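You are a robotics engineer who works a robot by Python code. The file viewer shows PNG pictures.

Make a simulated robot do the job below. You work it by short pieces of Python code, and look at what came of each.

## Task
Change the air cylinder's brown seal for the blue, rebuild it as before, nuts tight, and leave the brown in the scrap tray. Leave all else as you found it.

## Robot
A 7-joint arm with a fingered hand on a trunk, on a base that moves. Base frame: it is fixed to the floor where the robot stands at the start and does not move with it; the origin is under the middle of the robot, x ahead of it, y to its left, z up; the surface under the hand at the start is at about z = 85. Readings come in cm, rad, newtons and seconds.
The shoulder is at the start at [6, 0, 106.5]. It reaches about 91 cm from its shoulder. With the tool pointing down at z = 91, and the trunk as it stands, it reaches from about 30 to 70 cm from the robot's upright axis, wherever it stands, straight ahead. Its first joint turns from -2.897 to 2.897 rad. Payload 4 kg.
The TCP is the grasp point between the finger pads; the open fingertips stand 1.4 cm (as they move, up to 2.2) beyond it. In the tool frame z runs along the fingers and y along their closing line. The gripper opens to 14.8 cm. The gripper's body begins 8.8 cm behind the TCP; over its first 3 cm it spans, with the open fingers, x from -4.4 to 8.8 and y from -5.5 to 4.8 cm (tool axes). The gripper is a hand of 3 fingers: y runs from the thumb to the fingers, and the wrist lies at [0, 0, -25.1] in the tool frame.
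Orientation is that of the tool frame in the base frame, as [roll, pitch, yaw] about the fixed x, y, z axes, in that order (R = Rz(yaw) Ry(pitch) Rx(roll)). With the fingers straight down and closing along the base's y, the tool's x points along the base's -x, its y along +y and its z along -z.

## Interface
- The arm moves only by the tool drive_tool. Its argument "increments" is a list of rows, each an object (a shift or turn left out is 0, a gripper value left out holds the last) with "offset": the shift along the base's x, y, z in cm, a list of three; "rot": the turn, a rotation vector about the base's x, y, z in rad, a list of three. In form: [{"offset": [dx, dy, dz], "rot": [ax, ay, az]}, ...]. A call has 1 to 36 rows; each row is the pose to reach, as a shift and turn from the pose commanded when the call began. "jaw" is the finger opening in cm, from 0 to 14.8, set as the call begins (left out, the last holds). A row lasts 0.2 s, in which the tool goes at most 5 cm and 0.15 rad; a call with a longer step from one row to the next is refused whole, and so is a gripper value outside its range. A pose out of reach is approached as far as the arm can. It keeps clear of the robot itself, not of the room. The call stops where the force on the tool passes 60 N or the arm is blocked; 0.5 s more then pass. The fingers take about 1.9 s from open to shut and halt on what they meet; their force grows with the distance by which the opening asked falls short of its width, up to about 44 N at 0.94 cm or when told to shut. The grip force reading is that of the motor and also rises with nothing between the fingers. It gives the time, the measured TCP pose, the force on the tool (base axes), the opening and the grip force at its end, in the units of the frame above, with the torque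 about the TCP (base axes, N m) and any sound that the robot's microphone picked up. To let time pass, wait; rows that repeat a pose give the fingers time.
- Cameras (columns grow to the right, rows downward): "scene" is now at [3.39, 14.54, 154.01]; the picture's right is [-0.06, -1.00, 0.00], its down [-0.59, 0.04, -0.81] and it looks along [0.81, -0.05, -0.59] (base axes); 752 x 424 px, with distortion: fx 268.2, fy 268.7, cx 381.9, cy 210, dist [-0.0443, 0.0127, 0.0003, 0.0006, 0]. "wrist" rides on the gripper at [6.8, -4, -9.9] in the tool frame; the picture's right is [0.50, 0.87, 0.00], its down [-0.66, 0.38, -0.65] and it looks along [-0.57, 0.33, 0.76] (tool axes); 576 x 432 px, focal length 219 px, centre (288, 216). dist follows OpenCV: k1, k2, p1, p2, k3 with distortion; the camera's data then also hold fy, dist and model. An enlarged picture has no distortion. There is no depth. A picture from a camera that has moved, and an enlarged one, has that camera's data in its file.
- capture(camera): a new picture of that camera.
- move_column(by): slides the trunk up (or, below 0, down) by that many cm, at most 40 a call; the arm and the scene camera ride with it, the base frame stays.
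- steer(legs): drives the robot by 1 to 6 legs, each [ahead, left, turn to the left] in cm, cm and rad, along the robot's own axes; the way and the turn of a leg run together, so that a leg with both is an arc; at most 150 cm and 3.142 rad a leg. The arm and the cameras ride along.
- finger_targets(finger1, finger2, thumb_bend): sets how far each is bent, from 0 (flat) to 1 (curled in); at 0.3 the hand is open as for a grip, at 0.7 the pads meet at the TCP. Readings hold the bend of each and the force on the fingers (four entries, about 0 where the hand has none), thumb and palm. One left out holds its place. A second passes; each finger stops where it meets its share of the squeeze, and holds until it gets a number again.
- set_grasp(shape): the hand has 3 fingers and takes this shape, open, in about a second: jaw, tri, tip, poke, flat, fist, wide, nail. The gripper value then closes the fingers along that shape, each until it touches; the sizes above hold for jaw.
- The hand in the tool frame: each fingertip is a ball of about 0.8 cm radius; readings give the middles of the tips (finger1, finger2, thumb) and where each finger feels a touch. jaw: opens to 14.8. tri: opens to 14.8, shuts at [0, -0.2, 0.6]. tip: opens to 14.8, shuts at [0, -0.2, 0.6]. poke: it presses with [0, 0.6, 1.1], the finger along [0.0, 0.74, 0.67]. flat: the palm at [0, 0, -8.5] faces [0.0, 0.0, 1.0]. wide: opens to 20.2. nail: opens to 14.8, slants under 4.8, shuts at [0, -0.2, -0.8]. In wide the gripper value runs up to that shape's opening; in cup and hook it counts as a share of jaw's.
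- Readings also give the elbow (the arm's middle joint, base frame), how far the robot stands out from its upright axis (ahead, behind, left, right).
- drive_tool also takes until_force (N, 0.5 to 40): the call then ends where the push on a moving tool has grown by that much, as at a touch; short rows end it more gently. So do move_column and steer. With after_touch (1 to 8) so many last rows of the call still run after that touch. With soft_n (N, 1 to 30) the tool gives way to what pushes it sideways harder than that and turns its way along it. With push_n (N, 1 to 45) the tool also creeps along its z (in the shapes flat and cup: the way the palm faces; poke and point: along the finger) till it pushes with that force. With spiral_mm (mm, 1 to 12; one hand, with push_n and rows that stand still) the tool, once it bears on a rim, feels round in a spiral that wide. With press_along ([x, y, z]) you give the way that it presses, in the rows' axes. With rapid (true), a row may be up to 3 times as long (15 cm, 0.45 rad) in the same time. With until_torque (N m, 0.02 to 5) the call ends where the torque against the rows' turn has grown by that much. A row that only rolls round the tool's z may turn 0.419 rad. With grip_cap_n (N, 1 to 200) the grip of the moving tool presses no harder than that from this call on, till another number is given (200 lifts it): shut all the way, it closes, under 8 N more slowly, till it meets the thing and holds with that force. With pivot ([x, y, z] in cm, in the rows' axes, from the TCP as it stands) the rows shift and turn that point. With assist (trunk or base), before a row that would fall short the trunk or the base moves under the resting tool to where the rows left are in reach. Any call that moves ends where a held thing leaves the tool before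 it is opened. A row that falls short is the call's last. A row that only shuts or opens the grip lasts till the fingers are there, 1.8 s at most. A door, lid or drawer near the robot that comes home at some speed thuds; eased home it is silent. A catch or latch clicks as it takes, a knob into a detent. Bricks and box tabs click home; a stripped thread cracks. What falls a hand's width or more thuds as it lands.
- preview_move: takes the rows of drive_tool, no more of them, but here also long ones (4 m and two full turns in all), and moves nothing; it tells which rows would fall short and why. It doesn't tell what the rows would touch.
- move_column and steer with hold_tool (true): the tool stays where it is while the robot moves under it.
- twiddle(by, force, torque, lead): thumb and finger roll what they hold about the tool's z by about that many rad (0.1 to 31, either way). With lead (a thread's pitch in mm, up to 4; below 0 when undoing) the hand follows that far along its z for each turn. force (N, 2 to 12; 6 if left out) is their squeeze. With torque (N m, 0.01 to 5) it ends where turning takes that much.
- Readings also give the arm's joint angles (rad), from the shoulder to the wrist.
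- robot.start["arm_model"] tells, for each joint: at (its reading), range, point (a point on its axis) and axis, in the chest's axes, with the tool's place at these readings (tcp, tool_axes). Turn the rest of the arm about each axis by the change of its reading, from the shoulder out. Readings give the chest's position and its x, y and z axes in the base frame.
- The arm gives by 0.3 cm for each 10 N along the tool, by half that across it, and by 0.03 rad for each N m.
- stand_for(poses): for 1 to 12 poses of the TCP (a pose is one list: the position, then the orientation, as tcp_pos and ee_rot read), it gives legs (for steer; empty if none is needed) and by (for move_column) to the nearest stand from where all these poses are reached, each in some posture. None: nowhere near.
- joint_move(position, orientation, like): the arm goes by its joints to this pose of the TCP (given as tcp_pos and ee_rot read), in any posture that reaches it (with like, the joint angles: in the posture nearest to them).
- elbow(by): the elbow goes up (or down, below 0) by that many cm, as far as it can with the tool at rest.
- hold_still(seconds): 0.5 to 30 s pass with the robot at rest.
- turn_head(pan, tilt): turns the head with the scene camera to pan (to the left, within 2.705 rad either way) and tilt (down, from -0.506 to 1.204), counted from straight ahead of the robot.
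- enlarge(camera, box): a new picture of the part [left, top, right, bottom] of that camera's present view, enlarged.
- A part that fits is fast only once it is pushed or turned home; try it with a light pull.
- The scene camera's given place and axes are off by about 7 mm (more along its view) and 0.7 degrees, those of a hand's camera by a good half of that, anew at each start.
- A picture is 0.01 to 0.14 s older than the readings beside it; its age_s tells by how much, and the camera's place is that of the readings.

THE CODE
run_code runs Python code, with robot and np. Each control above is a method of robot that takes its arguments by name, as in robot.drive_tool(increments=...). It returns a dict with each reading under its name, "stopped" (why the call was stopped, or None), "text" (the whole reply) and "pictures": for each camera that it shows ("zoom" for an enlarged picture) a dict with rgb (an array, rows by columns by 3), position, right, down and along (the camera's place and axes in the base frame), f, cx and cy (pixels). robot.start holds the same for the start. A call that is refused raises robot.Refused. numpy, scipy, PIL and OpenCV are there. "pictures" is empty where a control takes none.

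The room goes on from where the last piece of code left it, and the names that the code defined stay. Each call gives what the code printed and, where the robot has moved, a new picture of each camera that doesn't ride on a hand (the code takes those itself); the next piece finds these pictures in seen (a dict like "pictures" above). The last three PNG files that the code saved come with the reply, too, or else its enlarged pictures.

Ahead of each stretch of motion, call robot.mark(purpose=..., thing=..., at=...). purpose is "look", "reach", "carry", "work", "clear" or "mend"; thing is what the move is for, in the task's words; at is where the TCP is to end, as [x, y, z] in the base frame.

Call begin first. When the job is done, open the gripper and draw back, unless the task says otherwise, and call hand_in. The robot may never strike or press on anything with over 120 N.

Request:
begin()

```text
The code runs in /workdir/runs/start0.
time: 0.0
tcp_pos: [43.46, 2.67, 116.72]
ee_rot: [-3.141, -0.001, -3.141]
ft_force: [-0.4, -0.3, 0.2]
torque: [0.03, -0.02, -0.02]
finger_gap: 14.82
finger_force: 0.0
shape: jaw
bend: [0.3, 0.3, 0.3]
finger forces: [0.0, 0.0, 0.1, 0.1, 0.1, 0.1]
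fingertips: [[7.11, 4.17, 0.53], [-7.11, 4.14, 0.56], [-0.02, -8.19, 0.63]]
joint angles: [0.518, 0.049, 0.614, 1.587, -0.028, 1.515, -1.473]
elbow: [11.02, -0.36, 140.18]
trunk travel left (down, up): [-50.0, 9.0]
robot x, y, heading: [-0.09, 0.24, -0.003]
stands out: [51.7, 28.5, 32.8, 26.1]
chest position: [-0.05, 0.06, 106.58]
chest axes: [[1.0, 0.0, 0.0], [0.0, 1.0, -0.0001], [0.0, 0.0001, 1.0]]
head pan, tilt: [-0.059, 0.632]
at 0 s; pictures: scene
```

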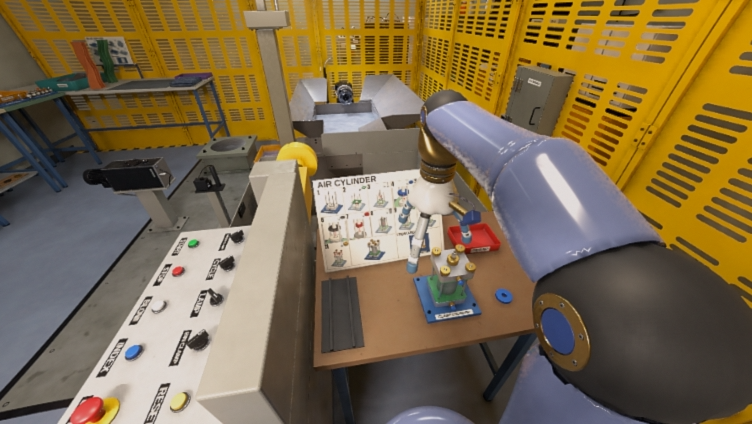

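```python
from PIL import Image
import json
print(robot.start.keys())
print(robot.start['arm_model'])
def save(p,name):
    Image.fromarray(np.asarray(p['rgb']).astype(np.uint8)).save(name)
r=robot.enlarge(camera='scene',box=[305,165,455,280]); save(r['pictures']['zoom'],'a.png')
print({k:v for k,v in r['pictures']['zoom'].items() if k!='rgb'}, r['pictures']['zoom']['rgb'].shape)
r=robot.enlarge(camera='scene',box=[400,215,530,330]); save(r['pictures']['zoom'],'b.png')
r=robot.capture(camera='wrist'); save(r['pictures']['wrist'],'c.png')
print({k:v for k,v in r['pictures']['wrist'].items() if k!='rgb'})
```

```text
dict_keys(['stopped', 'text', 'time', 'tcp_pos', 'ee_rot', 'ft_force', 'torque', 'finger_gap', 'finger_force', 'shape', 'bend', 'finger forces', 'fingertips', 'joint angles', 'elbow', 'trunk travel left (down, up)', 'robot x, y, heading', 'stands out', 'chest position', 'chest axes', 'head pan, tilt', 'pictures', 'arm_model'])
{'at': [0.51871, 0.04817, 0.61523, 1.5872, -0.0274, 1.51477, -1.47306], 'range': [[-2.86234, 2.86234], [-1.46608, 2.05949], [-2.56563, 2.56563], [0.03491, 2.56563], [-2.86234, 2.86234], [-2.00713, 2.00713], [-3.00197, 3.00197]], 'point': [[6.0, -0.01, -16.17], [6.0, -0.01, 0.02], [6.42, -0.25, 10.11], [11.03, -0.46, 33.5], [21.53, 0.46, 36.57], [43.38, 2.6, 35.35], [43.39, 2.6, 28.35]], 'axis': [[0.0, 0.0001, -1.0], [0.4958, 0.8684, 0.0001], [0.0417, -0.0239, 0.9988], [-0.0956, 0.995, 0.0278], [0.9937, 0.0971, -0.0555], [-0.0972, 0.9953, 0.0004], [0.0004, 0.0005, -1.0]], 'slides': [False, False, False, False, False, False, False], 'tcp': [43.39, 2.61, 10.28], 'tool_axes': [[-1.0, 0.0004, -0.0004], [0.0004, 1.0, 0.0005], [0.0004, 0.0005, -1.0]]}
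{'position': array([  3.39,  14.54, 154.01]), 'right': array([-6.020e-02, -9.982e-01,  1.000e-04]), 'down': array([-0.5893,  0.0355, -0.8071]), 'along': array([ 0.8056, -0.0486, -0.5904]), 'f': 977.4, 'cx': 383.0, 'cy': 164.4, 'age_s': 0.055} (421, 752, 3)
{'position': array([ 36.49,  -1.31, 126.66]), 'right': array([-0.5019,  0.8649,  0.0014]), 'down': array([0.655 , 0.379 , 0.6537]), 'along': array([ 0.5648,  0.329 , -0.7567]), 'f': 218.6, 'cx': 288.0, 'cy': 216.0, 'age_s': 0.023}
at 0 s; pictures: a.png, b.png, c.png
```

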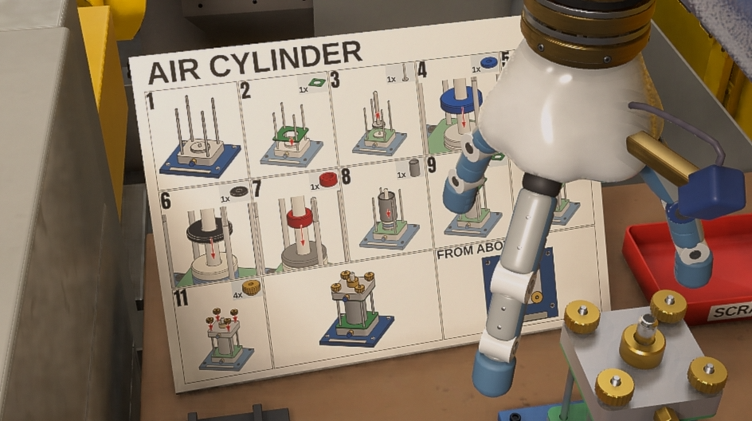

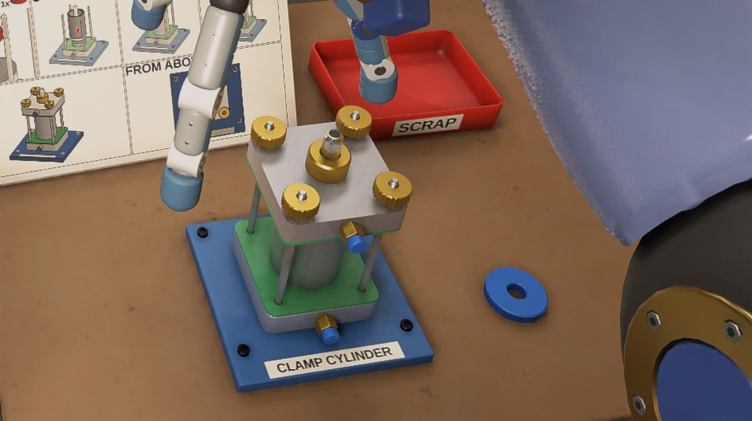

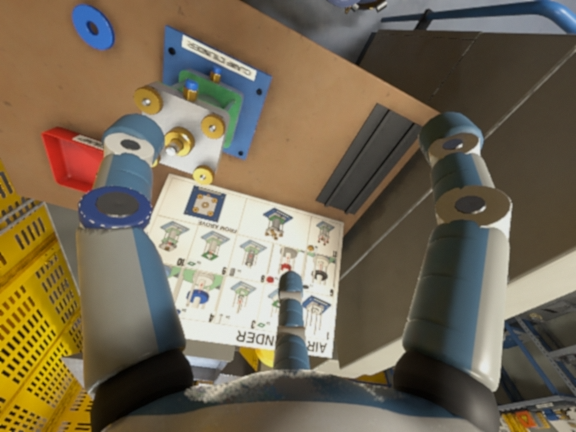

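```python
r=robot.enlarge(camera='scene',box=[315,172,405,222]); save(r['pictures']['zoom'],'a.png')
r=robot.enlarge(camera='scene',box=[315,200,405,275]); save(r['pictures']['zoom'],'b.png')
r=robot.enlarge(camera='wrist',box=[145,170,345,340]); p=r['pictures']['zoom']; Image.fromarray(p['rgb'][::-1,::-1]).save('c.png')
```

```text
at 0 s; pictures: a.png, b.png, c.png
```

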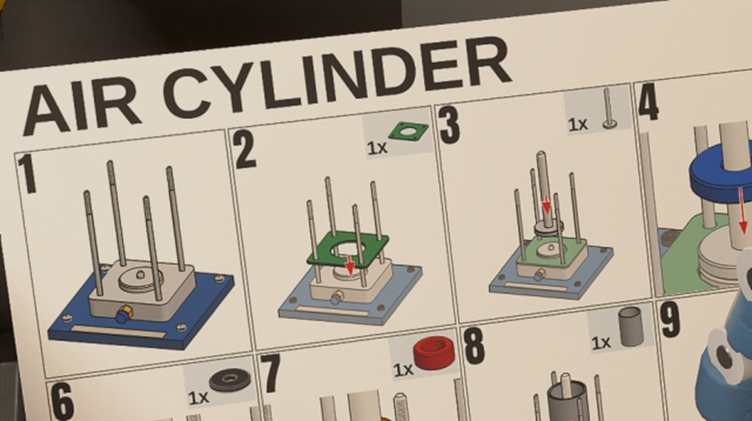

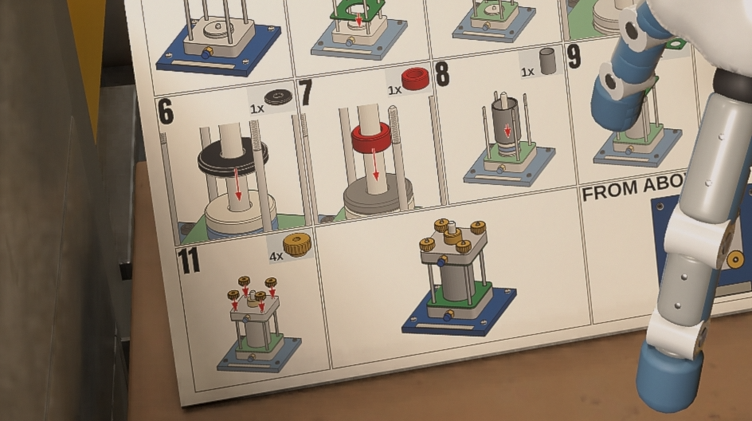

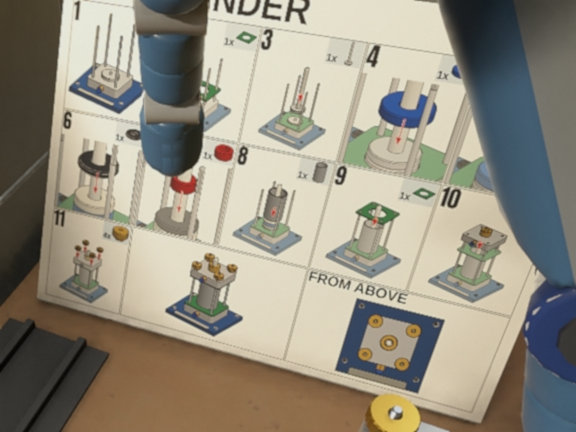

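```python
Z={}
def zoom(cam,box,name):
    r=robot.enlarge(camera=cam,box=box); p=r['pictures']['zoom']; save(p,name+'.png'); Z[name]=p; return p
zoom('scene',[410,238,500,325],'s_cyl')
zoom('scene',[305,265,400,360],'s_mat')
zoom('wrist',[120,20,280,190],'w_cyl')
S0=robot.start['pictures']['scene']; print({k:v for k,v in S0.items() if k!='rgb'})
W0=robot.capture(camera='wrist')['pictures']['wrist']
```

```text
{'position': array([  3.39,  14.54, 154.01]), 'right': array([-6.020e-02, -9.982e-01,  1.000e-04]), 'down': array([-0.5893,  0.0355, -0.8071]), 'along': array([ 0.8056, -0.0486, -0.5904]), 'f': 268.2, 'cx': 381.9, 'cy': 210.0, 'fy': 268.7, 'dist': array([-0.0443,  0.0127,  0.0003,  0.0006,  0.    ]), 'model': 'radial', 'age_s': 0.055}
at 0 s; pictures: s_cyl.png, s_mat.png, w_cyl.png
```

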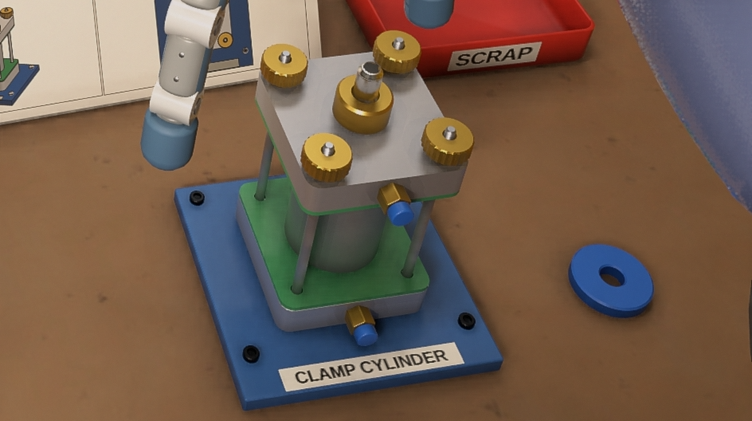

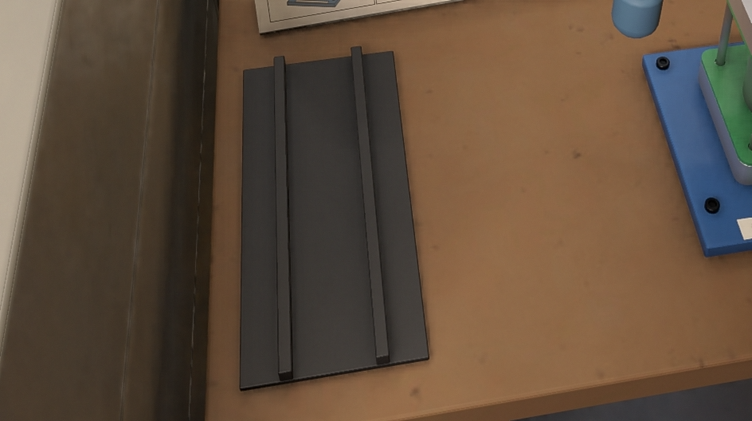

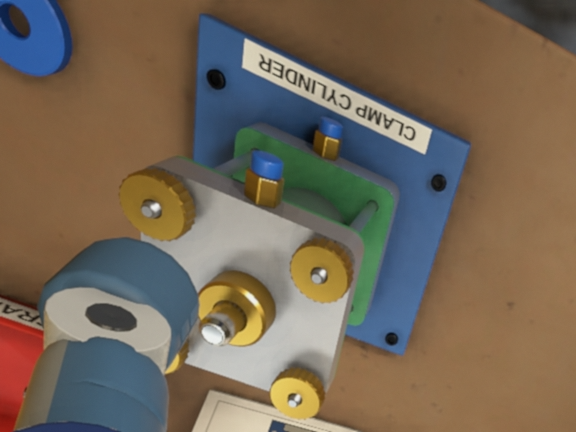

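```python
import cv2
from scipy.spatial.transform import Rotation as Rot
np.set_printoptions(precision=2,suppress=True,linewidth=160)
def ray(p,u,v):
    if 'dist' in p and p.get('dist') is not None and np.any(np.asarray(p['dist'])!=0):
        K=np.array([[p['f'],0,p['cx']],[0,p.get('fy',p['f']),p['cy']],[0,0,1]])
        x,y=cv2.undistortPoints(np.array([[[u,v]]],float),K,np.asarray(p['dist'],float))[0,0]
    else:
        x=(u-p['cx'])/p['f']; y=(v-p['cy'])/p.get('fy',p['f'])
    d=np.asarray(p['along'])+x*np.asarray(p['right'])+y*np.asarray(p['down'])
    return np.asarray(p['position'],float), d/np.linalg.norm(d)
def onz(p,u,v,z):
    o,d=ray(p,u,v); return o+d*(z-o[2])/d[2]
def tri(*obs):
    A=np.zeros((3,3));b=np.zeros(3);rs=[]
    for p,u,v in obs:
        o,d=ray(p,u,v);M=np.eye(3)-np.outer(d,d);A+=M;b+=M@o;rs.append((o,M))
    X=np.linalg.solve(A,b)
    return X,[round(float(np.linalg.norm(M@(X-o))),2) for o,M in rs]
def proj(p,X):
    d=np.asarray(X,float)-np.asarray(p['position'])
    x=d@p['right']/(d@p['along']);y=d@p['down']/(d@p['along'])
    if 'dist' in p and p.get('dist') is not None:
        k1,k2,p1,p2,k3=p['dist'];r2=x*x+y*y;f=1+k1*r2+k2*r2*r2+k3*r2**3
        x,y=x*f+2*p1*x*y+p2*(r2+2*x*x), y*f+p1*(r2+2*y*y)+2*p2*x*y
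    return np.array([p['cx']+p['f']*x,p['cy']+p.get('fy',p['f'])*y])
s=Z['s_cyl'];w=Z['w_cyl']
for n,a,b in [('rod NL',(328,148),(319,275)),('rod NR',(450,131),(150,208)),('rod FL',(285,56),(294,401)),('piston',(370,68),(213,333)),
  ('bolt NL',(251,353),(439,182)),('bolt NR',(466,320),(216,78)),('bolt FL',(197,197),(392,339)),('plate NL',(243,402),(470,143)),('plate NR',(502,362),(201,14)),('plate FL',(175,189),(405,354)),('seal',(611,275),(12,18)),('port top',(402,213),(267,160)),('port bot',(366,337),(331,125))]:
    print(n,*tri((s,*a),(w,*b)))
m=Z['s_mat']
for uv in [(244,70),(394,52),(429,358),(240,389),(279,57),(356,47),(285,374),(382,357)]:
    print(uv,onz(m,*uv,85.3))
```

```text
rod NL [ 47.86  -4.22 102.33] [0.04, 0.04]
rod NR [ 48.62 -10.92 102.37] [0.06, 0.06]
rod FL [ 54.33  -3.36 102.71] [0.07, 0.07]
piston [ 51.33  -7.06 104.61] [0.01, 0.01]
bolt NL [45.42 -1.22 87.73] [0.1, 0.1]
bolt NR [ 47.01 -14.39  87.51] [0.01, 0.01]
bolt FL [56.23  0.15 88.41] [0.11, 0.11]
plate NL [42.78 -0.39 87.04] [0.2, 0.2]
plate NR [ 44.8  -15.99  86.49] [0.0, 0.0]
plate FL [56.85  1.46 88.49] [0.15, 0.15]
seal [ 50.06 -24.75  86.79] [0.03, 0.03]
port top [45.52 -7.91 99.69] [0.0, 0.0]
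port bot [45.74 -7.92 88.28] [0.03, 0.03]
(244, 70) [60.  30.4 85.3]
(394, 52) [61.01 19.42 85.3 ]
(429, 358) [38.07 16.97 85.3 ]
(240, 389) [36.95 27.86 85.3 ]
(279, 57) [61.05 27.95 85.3 ]
(356, 47) [61.66 22.28 85.3 ]
(285, 374) [37.65 25.35 85.3 ]
(382, 357) [38.3  19.74 85.3 ]
at 0 s; pictures: none, as the robot has not moved
```

```python
zoom('scene',[385,165,495,280],'s_hand')
zoom('scene',[322,215,392,254],'s_67')
p=zoom('wrist',[160,250,260,325],'w_45'); Image.fromarray(p['rgb'][::-1,::-1]).save('w_45.png')
```

```text
at 0 s; pictures: s_hand.png, s_67.png, w_45.png
```

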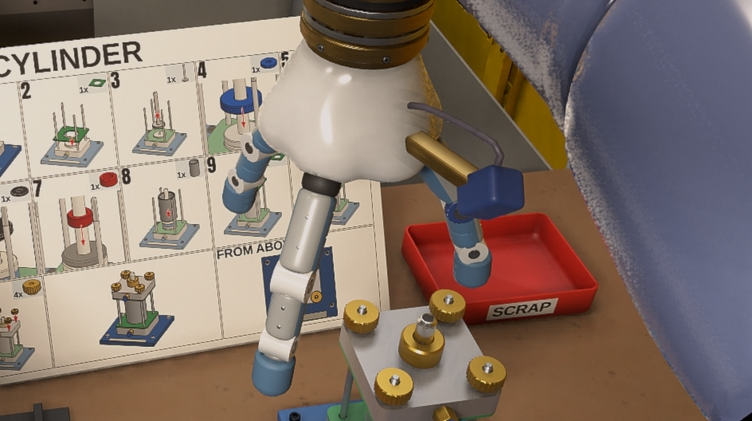

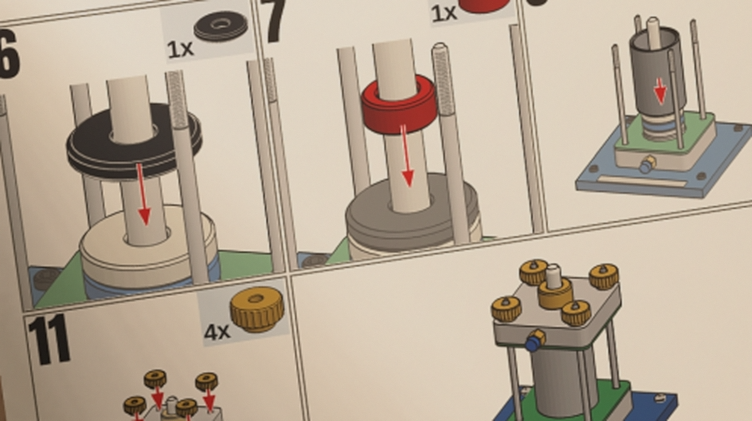

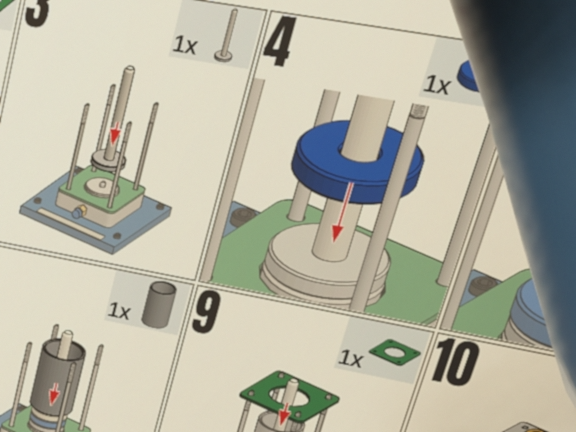

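```python
from PIL import ImageDraw
def projN(p,X):
    d=np.asarray(X,float)-np.asarray(p['position'])
    zz=d@p['along']
    x=d@p['right']/zz;y=d@p['down']/zz
    if p.get('dist') is not None:
        k1,k2,p1,p2,k3=p['dist'];r2=x*x+y*y;f=1+k1*r2+k2*r2*r2+k3*r2**3
        x,y=x*f+2*p1*x*y+p2*(r2+2*x*x), y*f+p1*(r2+2*y*y)+2*p2*x*y
    return np.stack([p['cx']+p['f']*x,p['cy']+p.get('fy',p['f'])*y],-1)
def ortho(p,z,x0,x1,y0,y1,sc,grid=5,name=None):
    xs=np.arange(x1,x0,-1/sc);ys=np.arange(y1,y0,-1/sc)
    X,Y=np.meshgrid(xs,ys,indexing='ij')
    uv=projN(p,np.stack([X,Y,np.full_like(X,z)],-1)).astype(np.float32)
    im=Image.fromarray(cv2.remap(np.ascontiguousarray(p['rgb']),uv[...,0],uv[...,1],cv2.INTER_CUBIC))
    d=ImageDraw.Draw(im,'RGBA')
    if grid:
        for x in np.arange(np.ceil(x0/grid)*grid,x1,grid):
            d.line([(0,(x1-x)*sc),(im.size[0],(x1-x)*sc)],fill=(255,255,255,70));d.text((2,(x1-x)*sc),'%g'%x,fill=(255,255,0,255))
        for y in np.arange(np.ceil(y0/grid)*grid,y1,grid):
            d.line([((y1-y)*sc,0),((y1-y)*sc,im.size[1])],fill=(255,255,255,70));d.text(((y1-y)*sc+2,2),'%g'%y,fill=(255,255,0,255))
    if name: im.save(name)
    return im
p=zoom('scene',[300,200,560,370],'s_all')
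ortho(p,85,30,85,-45,40,12,name='a.png')
ortho(W0,85,30,85,-45,40,12,name='b.png')
```

```text
at 0 s; pictures: s_all.png, a.png, b.png
```

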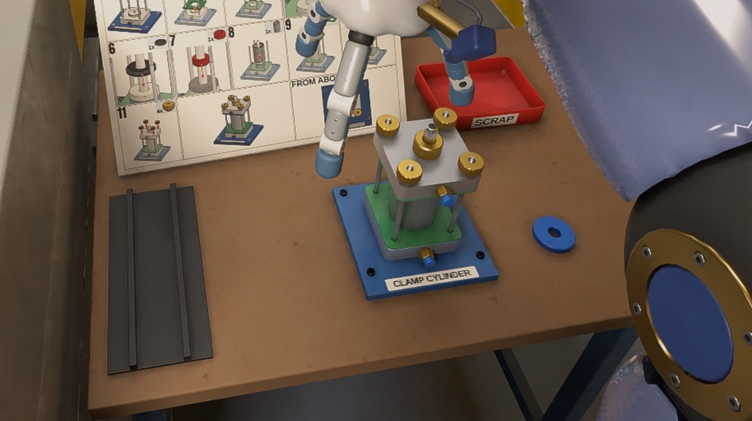

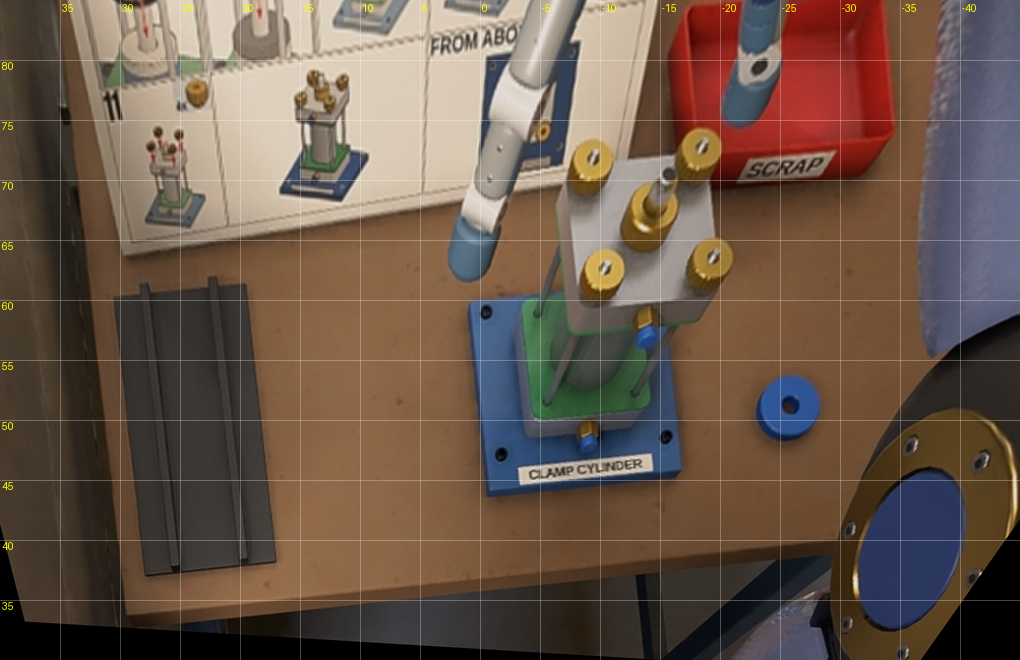

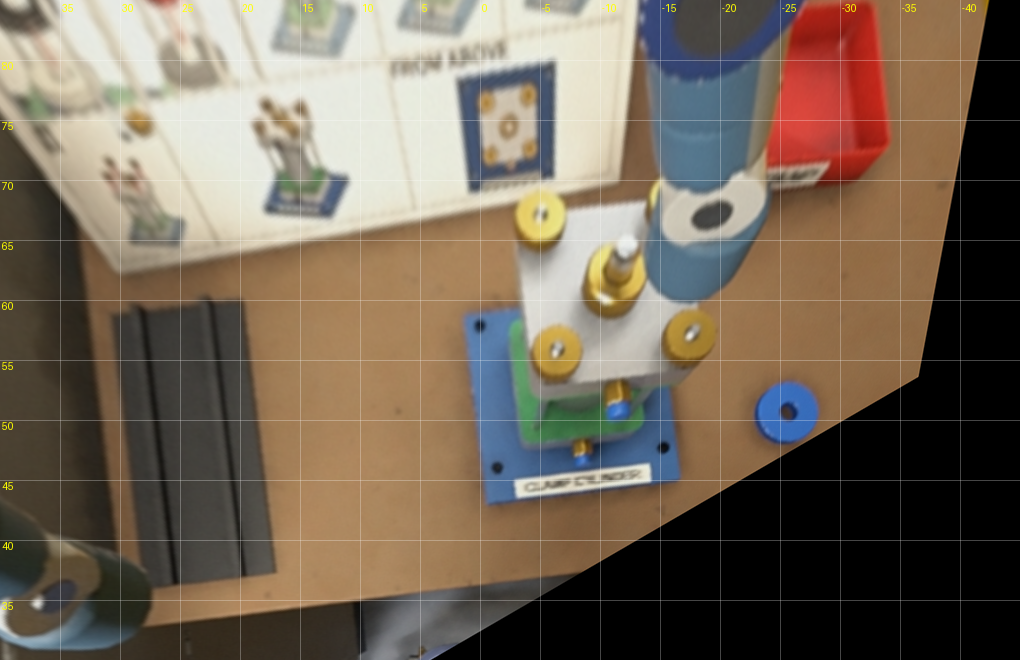

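```python
ST={'r':robot.start}
def upd(r):
    ST['r']=r; return r
def pose(r=None):
    r=r or ST['r']; return np.array(r['tcp_pos'],float), Rot.from_euler('xyz',r['ee_rot'])
def Rdown(yaw):  # yaw: turn about base z from the start orientation (deg)
    return Rot.from_euler('z',np.radians(yaw))*Rot.from_euler('xyz',[np.pi,0,np.pi])
def brief(r):
    print('t',r['time'],'pos',r['tcp_pos'],'rot',r['ee_rot'],'F',r['ft_force'],'T',r.get('torque'),'gap',r['finger_gap'],'ff',r['finger_force'],r.get('finger forces'),'stop',r['stopped'])
def mkrows(wps,step=3.0,astep=0.12,ease=True):
    p0,R0=pose(); P=[p0];Rs=[R0]
    for w in wps:
        if isinstance(w,tuple): p,R=w
        else: p,R=w,None
        P.append(np.array(p,float)); Rs.append(R if R is not None else Rs[-1])
    L=[max(np.linalg.norm(P[i+1]-P[i])/step,(Rs[i+1]*Rs[i].inv()).magnitude()/astep,1e-6) for i in range(len(P)-1)]
    rows=[]
    for i,l in enumerate(L):
        n=int(np.ceil(l)); rv=(Rs[i+1]*Rs[i].inv()).as_rotvec()
        for k in range(1,n+1):
            t=k/n; p=P[i]+(P[i+1]-P[i])*t; R=Rot.from_rotvec(rv*t)*Rs[i]
            rows.append({'offset':[float(x) for x in p-p0],'rot':[float(x) for x in (R*R0.inv()).as_rotvec()]})
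    return rows
def go(*wps,step=3.0,astep=0.12,hold=0,quiet=False,**kw):
    rows=mkrows(wps,step,astep); rows+= [rows[-1]]*hold
    r=upd(robot.drive_tool(increments=rows,**kw))
    if not quiet: brief(r)
    return r
def snap(name,box=None,cam='wrist'):
    if box is None: p=robot.capture(camera=cam)['pictures'][cam]
    else: p=robot.enlarge(camera=cam,box=[int(round(b)) for b in box])['pictures']['zoom']
    p=dict(p); p['tcp']=pose(); p['cam']=cam; p['tips']=np.array(ST['r']['fingertips']); Z[name]=p; save(p,name+'.png'); return p
for k in Z: Z[k]=dict(Z[k]); Z[k]['tcp']=pose(); Z[k]['cam']='wrist' if k[0]=='w' else 'scene'
snap('w0'); snap('w0_mat',[300,80,460,230]); snap('w0_seal',[50,0,150,75])
robot.mark(purpose='reach',thing='near left nut',at=[47.9,-4.2,101.5])
r=upd(robot.set_grasp(shape='tip')); print(r['text'])
r=go([47.5,-3.8,110.0],jaw=5.0); print(r['text'])
snap('w1')
```

```text
time: 0.9
tcp_pos: [43.46, 2.67, 116.72]
ee_rot: [-3.141, -0.001, -3.141]
ft_force: [-0.8, 1.0, 0.2]
torque: [0.02, -0.01, 0.01]
finger_gap: 14.82
finger_force: 0.0
shape: tip
bend: [0.3, 0.3, 0.3]
finger forces: [0.0, 0.0, 0.1, 0.0, 0.1, 0.0]
fingertips: [[7.11, 4.17, 0.53], [-7.11, 4.14, 0.56], [-0.02, -8.19, 0.63]]
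joint angles: [0.518, 0.049, 0.614, 1.587, -0.028, 1.515, -1.473]
elbow: [11.02, -0.36, 140.18]
trunk travel left (down, up): [-50.0, 9.0]
robot x, y, heading: [-0.09, 0.24, -0.003]
stands out: [51.7, 28.5, 32.8, 26.1]
chest position: [-0.05, 0.06, 106.58]
chest axes: [[1.0, 0.0, 0.0], [0.0, 1.0, -0.0001], [0.0, 0.0001, 1.0]]
head pan, tilt: [-0.059, 0.632]
t 2.2 pos [47.45, -3.89, 110.15] rot [3.14, -0.001, -3.141] F [0.8, 0.2, -0.4] T [-0.01, -0.02, 0.01] gap 9.05 ff 0.1 [0.0, 0.0, 0.1, 0.0, 0.1, 0.0] stop None
time: 2.2
tcp_pos: [47.45, -3.89, 110.15]
ee_rot: [3.14, -0.001, -3.141]
ft_force: [0.8, 0.2, -0.4]
torque: [-0.01, -0.02, 0.01]
finger_gap: 9.05
finger_force: 0.1
shape: tip
bend: [0.49, 0.49, 0.43]
finger forces: [0.0, 0.0, 0.1, 0.0, 0.1, 0.0]
fingertips: [[4.17, 2.42, 0.59], [-4.0, 2.44, 0.58], [-0.05, -5.6, 0.58]]
joint angles: [0.564, 0.197, 0.55, 1.63, -0.103, 1.346, -1.571]
elbow: [15.51, -3.77, 138.77]
joints allow a turn about the tool's z of: [4.712, -2.269]
trunk travel left (down, up): [-50.0, 9.0]
robot x, y, heading: [-0.09, 0.24, -0.003]
stands out: [54.6, 28.5, 32.8, 26.1]
chest position: [-0.07, 0.07, 106.58]
chest axes: [[1.0, 0.0, 0.0002], [0.0, 1.0, -0.0002], [-0.0002, 0.0002, 1.0]]
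head pan, tilt: [-0.059, 0.632]
at 2 s; pictures: scene, w0_mat.png, w0_seal.png, w1.png
```

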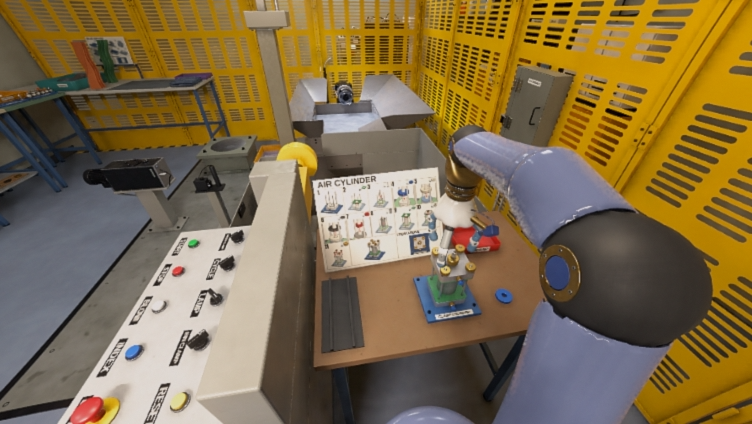

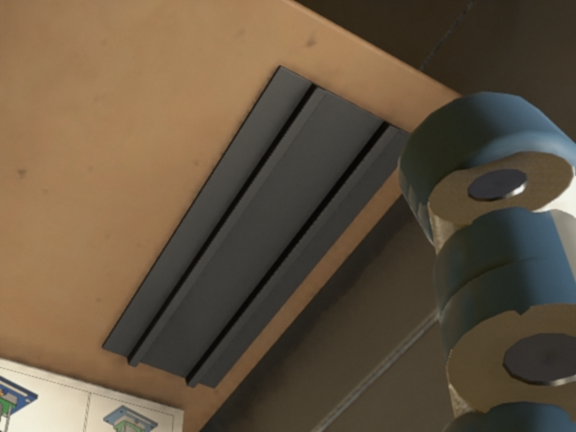

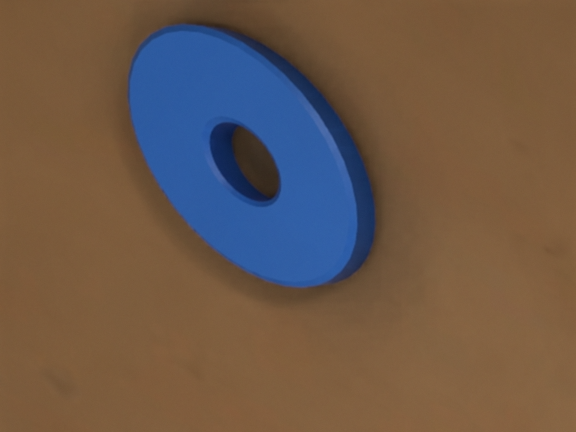

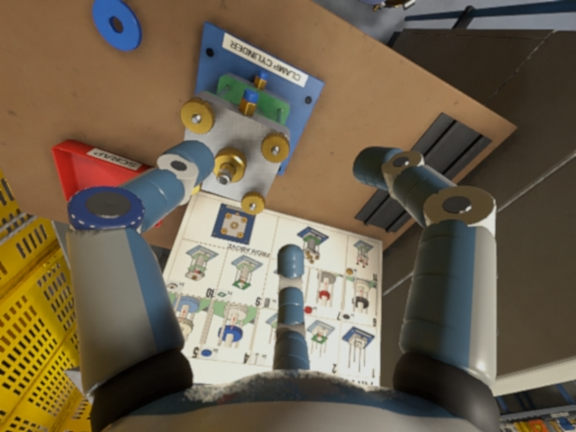

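```python
r=robot.capture(camera='wrist'); print(r['text']); upd(r)
snap('w1'); snap('w1_cyl',[160,10,340,220]); snap('s1_sheet',[380,168,450,225],'scene')
```

```text
taken
Traceback (most recent call last):
  File "code8", line 3, in <module>
    snap('w1'); snap('w1_cyl',[160,10,340,220]); snap('s1_sheet',[380,168,450,225],'scene')
    ~~~~^^^^^^
  File "code7", line 33, in snap
    p=dict(p); p['tcp']=pose(); p['cam']=cam; p['tips']=np.array(ST['r']['fingertips']); Z[name]=p; save(p,name+'.png'); return p
                        ~~~~^^
  File "code7", line 6, in pose
    r=r or ST['r']; return np.array(r['tcp_pos'],float), Rot.from_euler('xyz',r['ee_rot'])
                                    ~^^^^^^^^^^^
KeyError: 'tcp_pos'
at 3 s; pictures: none, as the robot has not moved
```

```python
ST['r']=dict(robot.start); ST['r'].update(tcp_pos=[47.45,-3.89,110.15],ee_rot=[3.14,-0.001,-3.141])
def camR(p): return np.stack([p['right'],p['down'],p['along']],1)
p0,R0=pose(robot.start)
MT=R0.inv().apply(W0['position']-p0); MR=R0.inv().as_matrix()@camR(W0); print(MT,MR)
def toolpose(p):
    R=Rot.from_matrix(camR(p)@MR.T); return p['position']-R.apply(MT),R
snap('w1'); snap('w1_cyl',[160,10,340,220]); snap('s1_sheet',[380,168,450,225],'scene')
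a,b=toolpose(Z['w1']);print(a,b.as_euler('xyz'))
```

```text
[ 6.98 -3.98 -9.93] [[ 0.5  -0.65 -0.57]
 [ 0.87  0.38  0.33]
 [-0.   -0.65  0.76]]
[ 47.59  -3.97 110.08] [-3.14 -0.    3.14]
at 3 s; pictures: w1.png, w1_cyl.png, s1_sheet.png
```

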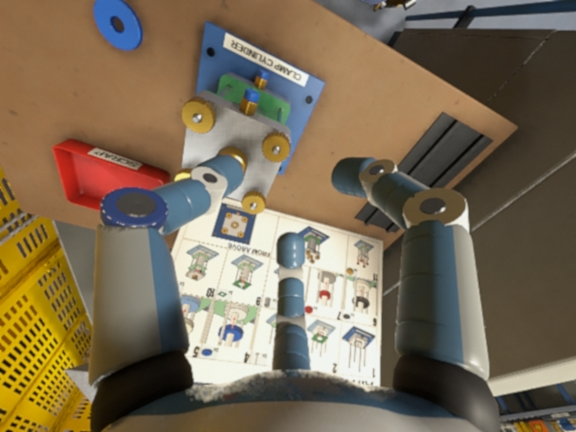

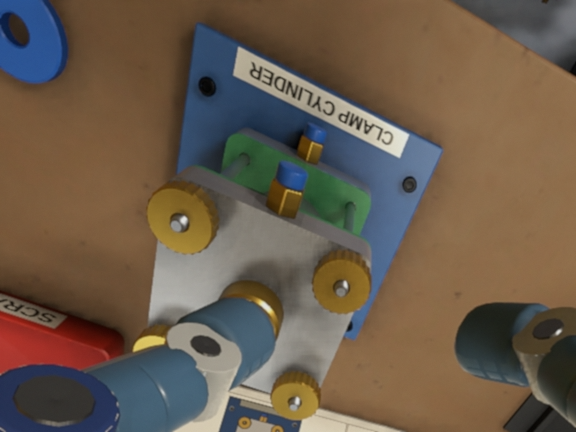

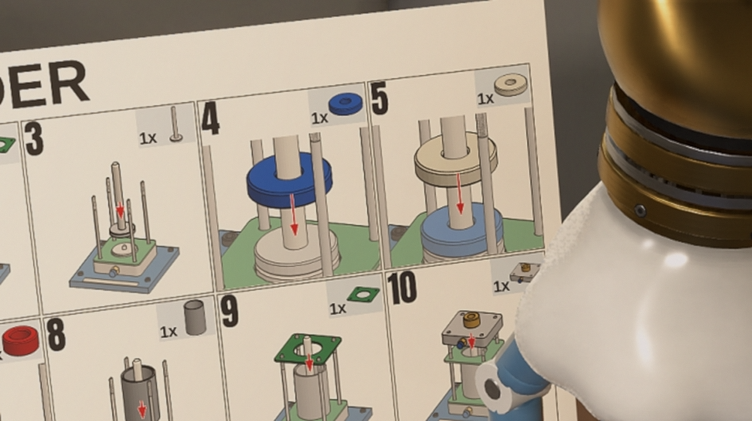

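```python
snap('w1_nut',[240,110,310,180]); snap('w1_mat',[330,95,510,245]); snap('w1_f',[190,130,400,290])
w1=Z['w1_cyl']
for n,a,b,c in [('rod NL',(328,148),(319,275),(341,288)),('rod NR',(450,131),(150,208),(179,222)),('rod FL',(285,56),(294,401),(294,403)),
  ('bolt NL',(251,353),(439,182),(409,184)),('bolt NR',(466,320),(216,78),(207,85)),('plate NL',(243,402),(470,143),(442,150)),('plate NR',(502,362),(201,14),(197,24)),('plate FL',(175,189),(405,354),(355,339))]:
    print(n,*tri((w,*b),(w1,*c)),*tri((s,*a),(w1,*c)))
```

```text
rod NL [ 48.84  -4.51 100.18] [0.0, 0.0] [ 48.48  -4.6  101.42] [0.18, 0.18]
rod NR [ 49.79 -11.8   99.98] [0.03, 0.03] [ 48.97 -11.33 101.87] [0.13, 0.13]
rod FL [ 56.16  -3.62 100.14] [0.01, 0.01] [ 55.44  -3.81 101.38] [0.21, 0.21]
bolt NL [45.99 -1.31 84.91] [0.03, 0.03] [45.83 -1.5  86.88] [0.24, 0.24]
bolt NR [ 47.72 -15.38  84.64] [0.08, 0.08] [ 47.23 -14.74  87.08] [0.17, 0.17]
plate NL [43.09 -0.51 84.69] [0.04, 0.04] [43.19 -0.6  86.2 ] [0.27, 0.27]
plate NR [ 45.22 -16.86  84.21] [0.06, 0.06] [ 44.97 -16.28  86.15] [0.13, 0.13]
plate FL [59.24  1.68 83.85] [0.05, 0.05] [58.08  1.1  86.75] [0.29, 0.29]
at 3 s; pictures: w1_nut.png, w1_mat.png, w1_f.png
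```

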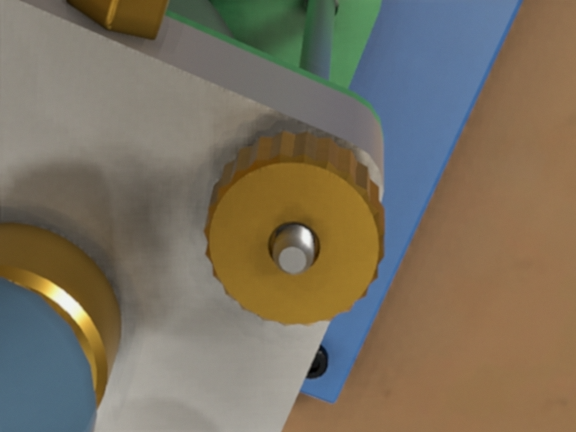

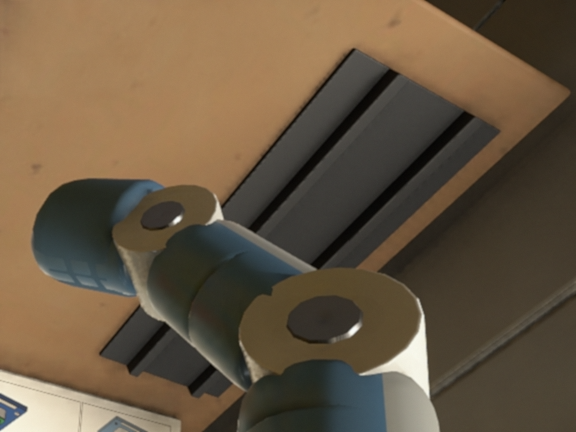

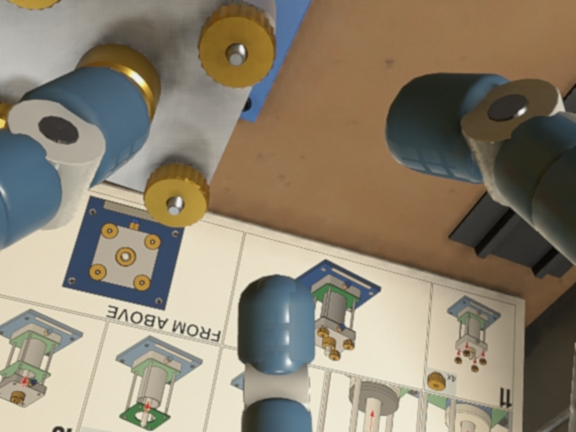

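```python
snap('w1_b1',[190,15,280,85]); snap('w1_b2',[265,65,355,135]); snap('w1_n2',[165,85,255,155]); snap('w1_n3',[215,160,305,230])
r=go([48.7,-4.5,104.0],jaw=4.4); print(r['fingertips'],r['bend'])
snap('w2'); snap('w2_a',[150,20,390,200]); snap('w2_nut',[240,130,340,205])
```

```text
t 3.8 pos [48.54, -4.41, 103.68] rot [-3.141, -0.003, -3.141] F [-0.1, -0.1, -0.4] T [-0.02, -0.02, -0.02] gap 4.23 ff 0.0 [0.0, 0.1, 0.0, 0.0, 0.0, 0.0] stop None
[[2.64, 1.39, 0.62], [-2.57, 1.38, 0.67], [-0.03, -2.95, 0.61]] [0.58, 0.58, 0.58]
at 4 s; pictures: scene, w2.png, w2_a.png, w2_nut.png
```

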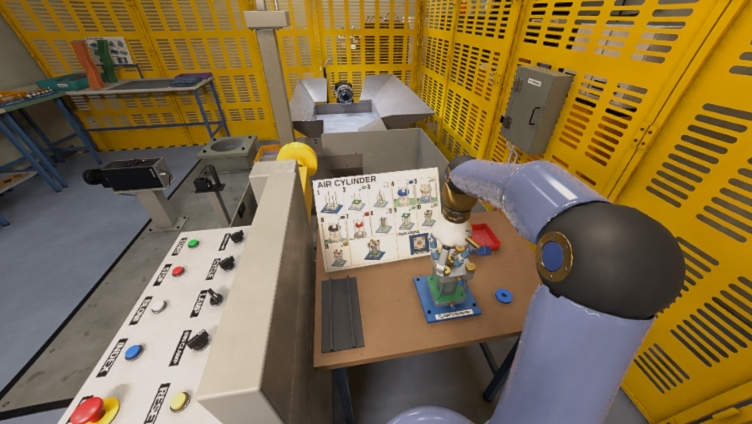

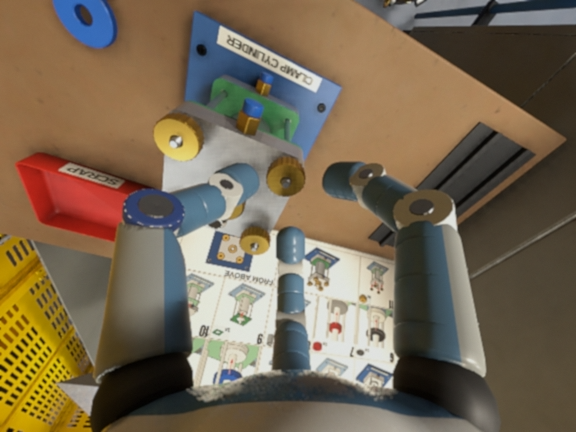

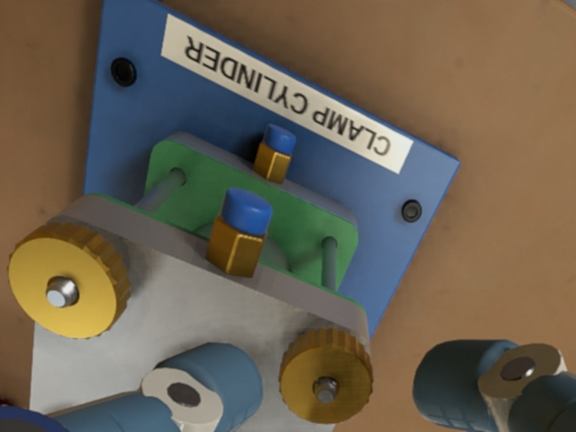

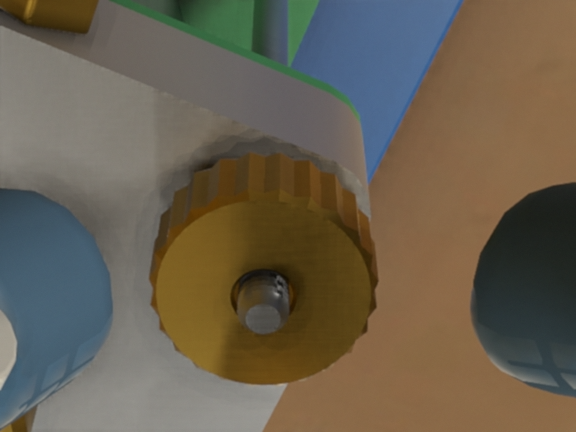

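```python
snap('w2_b1',[175,5,265,75]); snap('w2_b2',[275,65,365,135]); snap('w2_n2',[135,100,225,170]); snap('w2_n3',[215,205,305,275])
def montage(names,out,cols=2):
    ims=[Image.fromarray(Z[n]['rgb']) if isinstance(n,str) else n for n in names]
    w=max(i.size[0] for i in ims);h=max(i.size[1] for i in ims);rows=(len(ims)+cols-1)//cols
    M=Image.new('RGB',(w*cols,h*rows))
    for k,i in enumerate(ims): M.paste(i,((k%cols)*w,(k//cols)*h))
    M.save(out)
montage(['w1_b1','w1_b2','w1_n2','w1_n3'],'a.png'); montage(['w2_b1','w2_b2','w2_n2','w2_n3'],'b.png')
snap('s2_hand',[415,195,495,290],'scene')
```

```text
at 4 s; pictures: a.png, b.png, s2_hand.png
```

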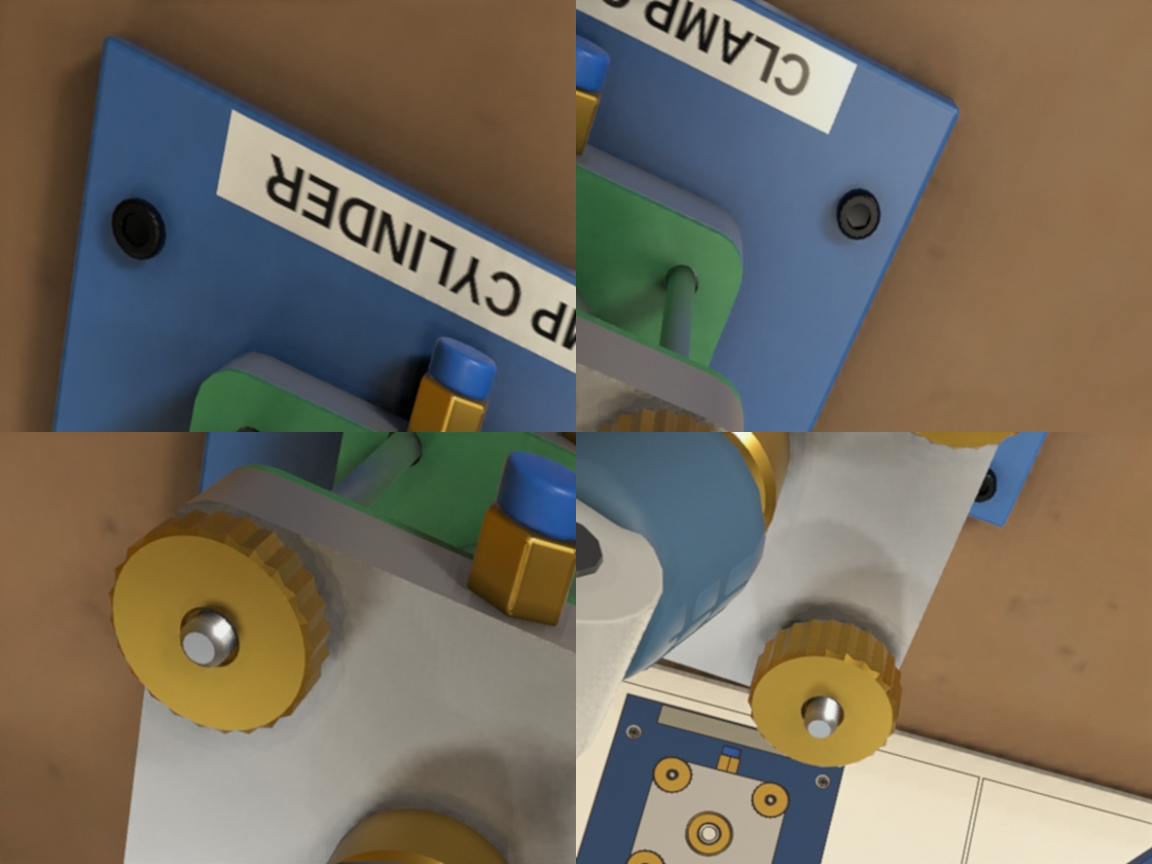

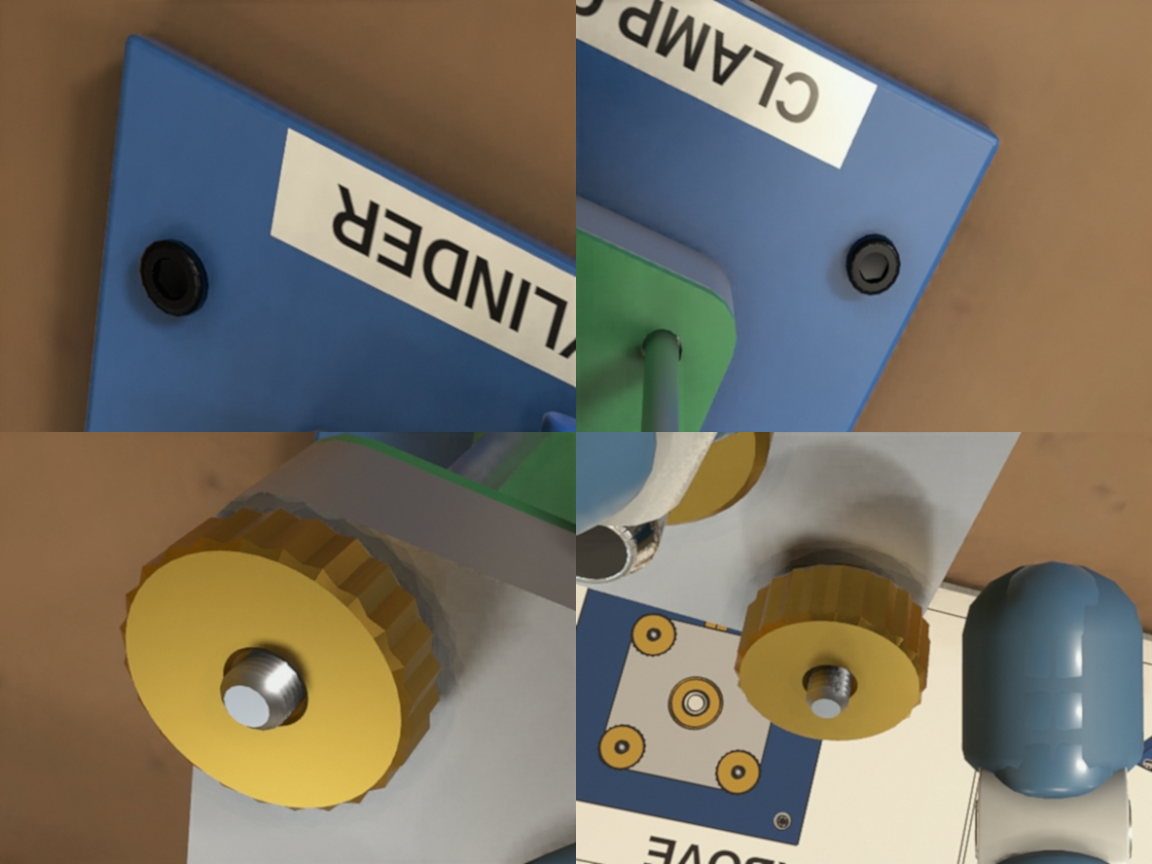

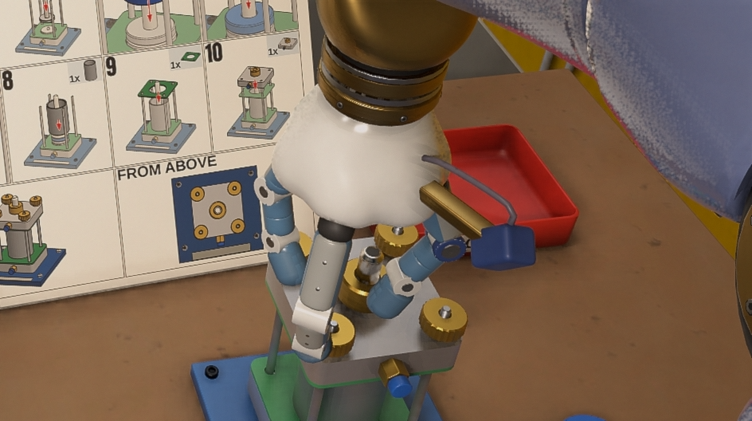

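```python
from scipy.optimize import least_squares
OBS=[]
def ob(pic,grp,**pts):
    for k,v in pts.items(): OBS.append((pic,grp,k,np.array(v,float)))
ob('w_cyl',0,tNL=(318,276),tNR=(148,209),tFL=(294,403),bNL=(439,182),bNR=(216,78),bFL=(392,339),lNR=(244,39),lFR=(241,68),lNL=(432,127),lFL=(427,153))
ob('w1_b1',1,bNR=(137,228),lNR=(232,110),lFR=(217,193)); ob('w1_b2',1,bNL=(282,215),lNL=(281,65),lFL=(253,134)); ob('w1_n2',1,tNR=(200,216)); ob('w1_n3',1,tFL=(245,293)); ob('w1_nut',1,tNL=(292,259))
ob('w2_b1',2,bNR=(171,278),lNR=(288,128),lFR=(271,235)); ob('w2_b2',2,bNL=(298,266),lNL=(301,85),lFL=(264,169)); ob('w2_n2',2,tNR=(245,275)); ob('w2_n3',2,tFL=(249,275)); ob('w2_nut',2,tNL=(263,319))
ob('s_cyl','s',tNL=(329,146),tNR=(450,130),tFL=(285,54),tFR=(399,42),bNL=(251,353),bNR=(466,320),bFL=(197,197),lFL=(279,369),lNL=(285,392),lFR=(457,342),lNR=(464,364))
def corr(p,c,e=None):
    q=dict(p); R=camR(p); t=np.array(p['position'],float)
    t=t+R@c[:3]; R=R@Rot.from_rotvec(c[3:6]).as_matrix()
    if e is not None:
        t=t+e[:3]; R=Rot.from_rotvec(e[3:6]).as_matrix()@R
    q.update(position=t,right=R[:,0],down=R[:,1],along=R[:,2]); return q
def model(g):
    cx,cy,th,a,zt,bx,by,zb,l0,l1,ly,zl,bo=g
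    R=Rot.from_euler('z',th); P={}
    for n,sx,sy in [('NL',-1,1),('NR',-1,-1),('FL',1,1),('FR',1,-1)]:
        P['t'+n]=R.apply([sx*a,sy*a,zt])+[cx,cy,0]; P['b'+n]=R.apply([sx*bx+bo,sy*by,zb])+[cx,cy,0]; P['l'+n]=R.apply([l0 if sx<0 else l1,sy*ly,zl])+[cx,cy,0]
    return P
def solve(extra=None):
    gs=sorted({o[1] for o in OBS if o[1]!='s'})
    def res(x):
        g=x[:13];cw=x[13:19];cs=x[19:25];E=x[25:].reshape(-1,6);P=model(g);out=[]
        for pic,grp,k,uv in OBS:
            q=corr(Z[pic],cs) if grp=='s' else corr(Z[pic],cw,E[gs.index(grp)])
            out+=list((proj(q,P[k])-uv)/1.2)
        out+=list(cw[:3]/0.25)+list(cw[3:]/0.005)+list(cs[:3]/0.5)+list(cs[3:]/0.008)+list((E[:,:3]/0.07).ravel())+list((E[:,3:]/0.0015).ravel())
        out+=[(g[11]-86)/0.7]
        if extra: out+=extra(g,cw,cs,E,P)
        return np.array(out)
    x0=np.r_[52,-7.7,0.12,3.6,100.5,5.8,6.8,86.2,-8.3,-7,5.5,86,0,np.zeros(12+6*len(gs))]
    s=least_squares(res,x0); cov=np.linalg.inv(s.jac.T@s.jac); return s,np.sqrt(np.diag(cov))
s_,sd=solve(); np.set_printoptions(precision=3)
print(s_.cost,len(s_.fun)); print(s_.x[:13],sd[:13]); print(s_.x[13:19],sd[13:19]); print(s_.x[19:25]); print(s_.x[25:].reshape(-1,6)); print(model(s_.x[:13]))
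for n in ['w0','w1','w2']: print(toolpose(Z[n])[0], Z[n]['position'])
```

```text
23.40598145428432 109
[ 52.561  -7.735   0.117   3.496 101.47    5.827   6.793  86.457  -8.256  -6.86    5.498  86.18    0.101] [0.269 0.245 0.004 0.026 0.256 0.053 0.047 0.326 0.077 0.073 0.037 0.321 0.084]
[ 0.017 -0.003  0.068 -0.004 -0.01  -0.003] [0.234 0.226 0.225 0.002 0.003 0.003]
[ 0.157 -0.035 -0.157 -0.003 -0.003 -0.009]
[[ 0.044 -0.073  0.025 -0.001  0.    -0.002]
 [ 0.002  0.056  0.049  0.    -0.     0.001]
 [-0.043  0.019 -0.078 -0.    -0.     0.001]]
{'tNL': array([ 48.681,  -4.673, 101.47 ]), 'bNL': array([46.08 , -1.659, 86.457]), 'lNL': array([43.719, -3.241, 86.18 ]), 'tNR': array([ 49.498, -11.616, 101.47 ]), 'bNR': array([ 47.669, -15.151,  86.457]), 'lNR': array([ 45.005, -14.161,  86.18 ]), 'tFL': array([ 55.624,  -3.855, 101.47 ]), 'bFL': array([57.654, -0.296, 86.457]), 'lFL': array([45.105, -3.077, 86.18 ]), 'tFR': array([ 56.442, -10.798, 101.47 ]), 'bFR': array([ 59.243, -13.788,  86.457]), 'lFR': array([ 46.391, -13.998,  86.18 ])}
[ 43.46   2.67 116.72] [ 36.49  -1.31 126.66]
[ 47.586  -3.969 110.08 ] [ 40.6   -7.92 120.02]
[ 48.717  -4.453 103.754] [ 41.75  -8.4  113.71]
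at 4 s; pictures: none, as the robot has not moved
```

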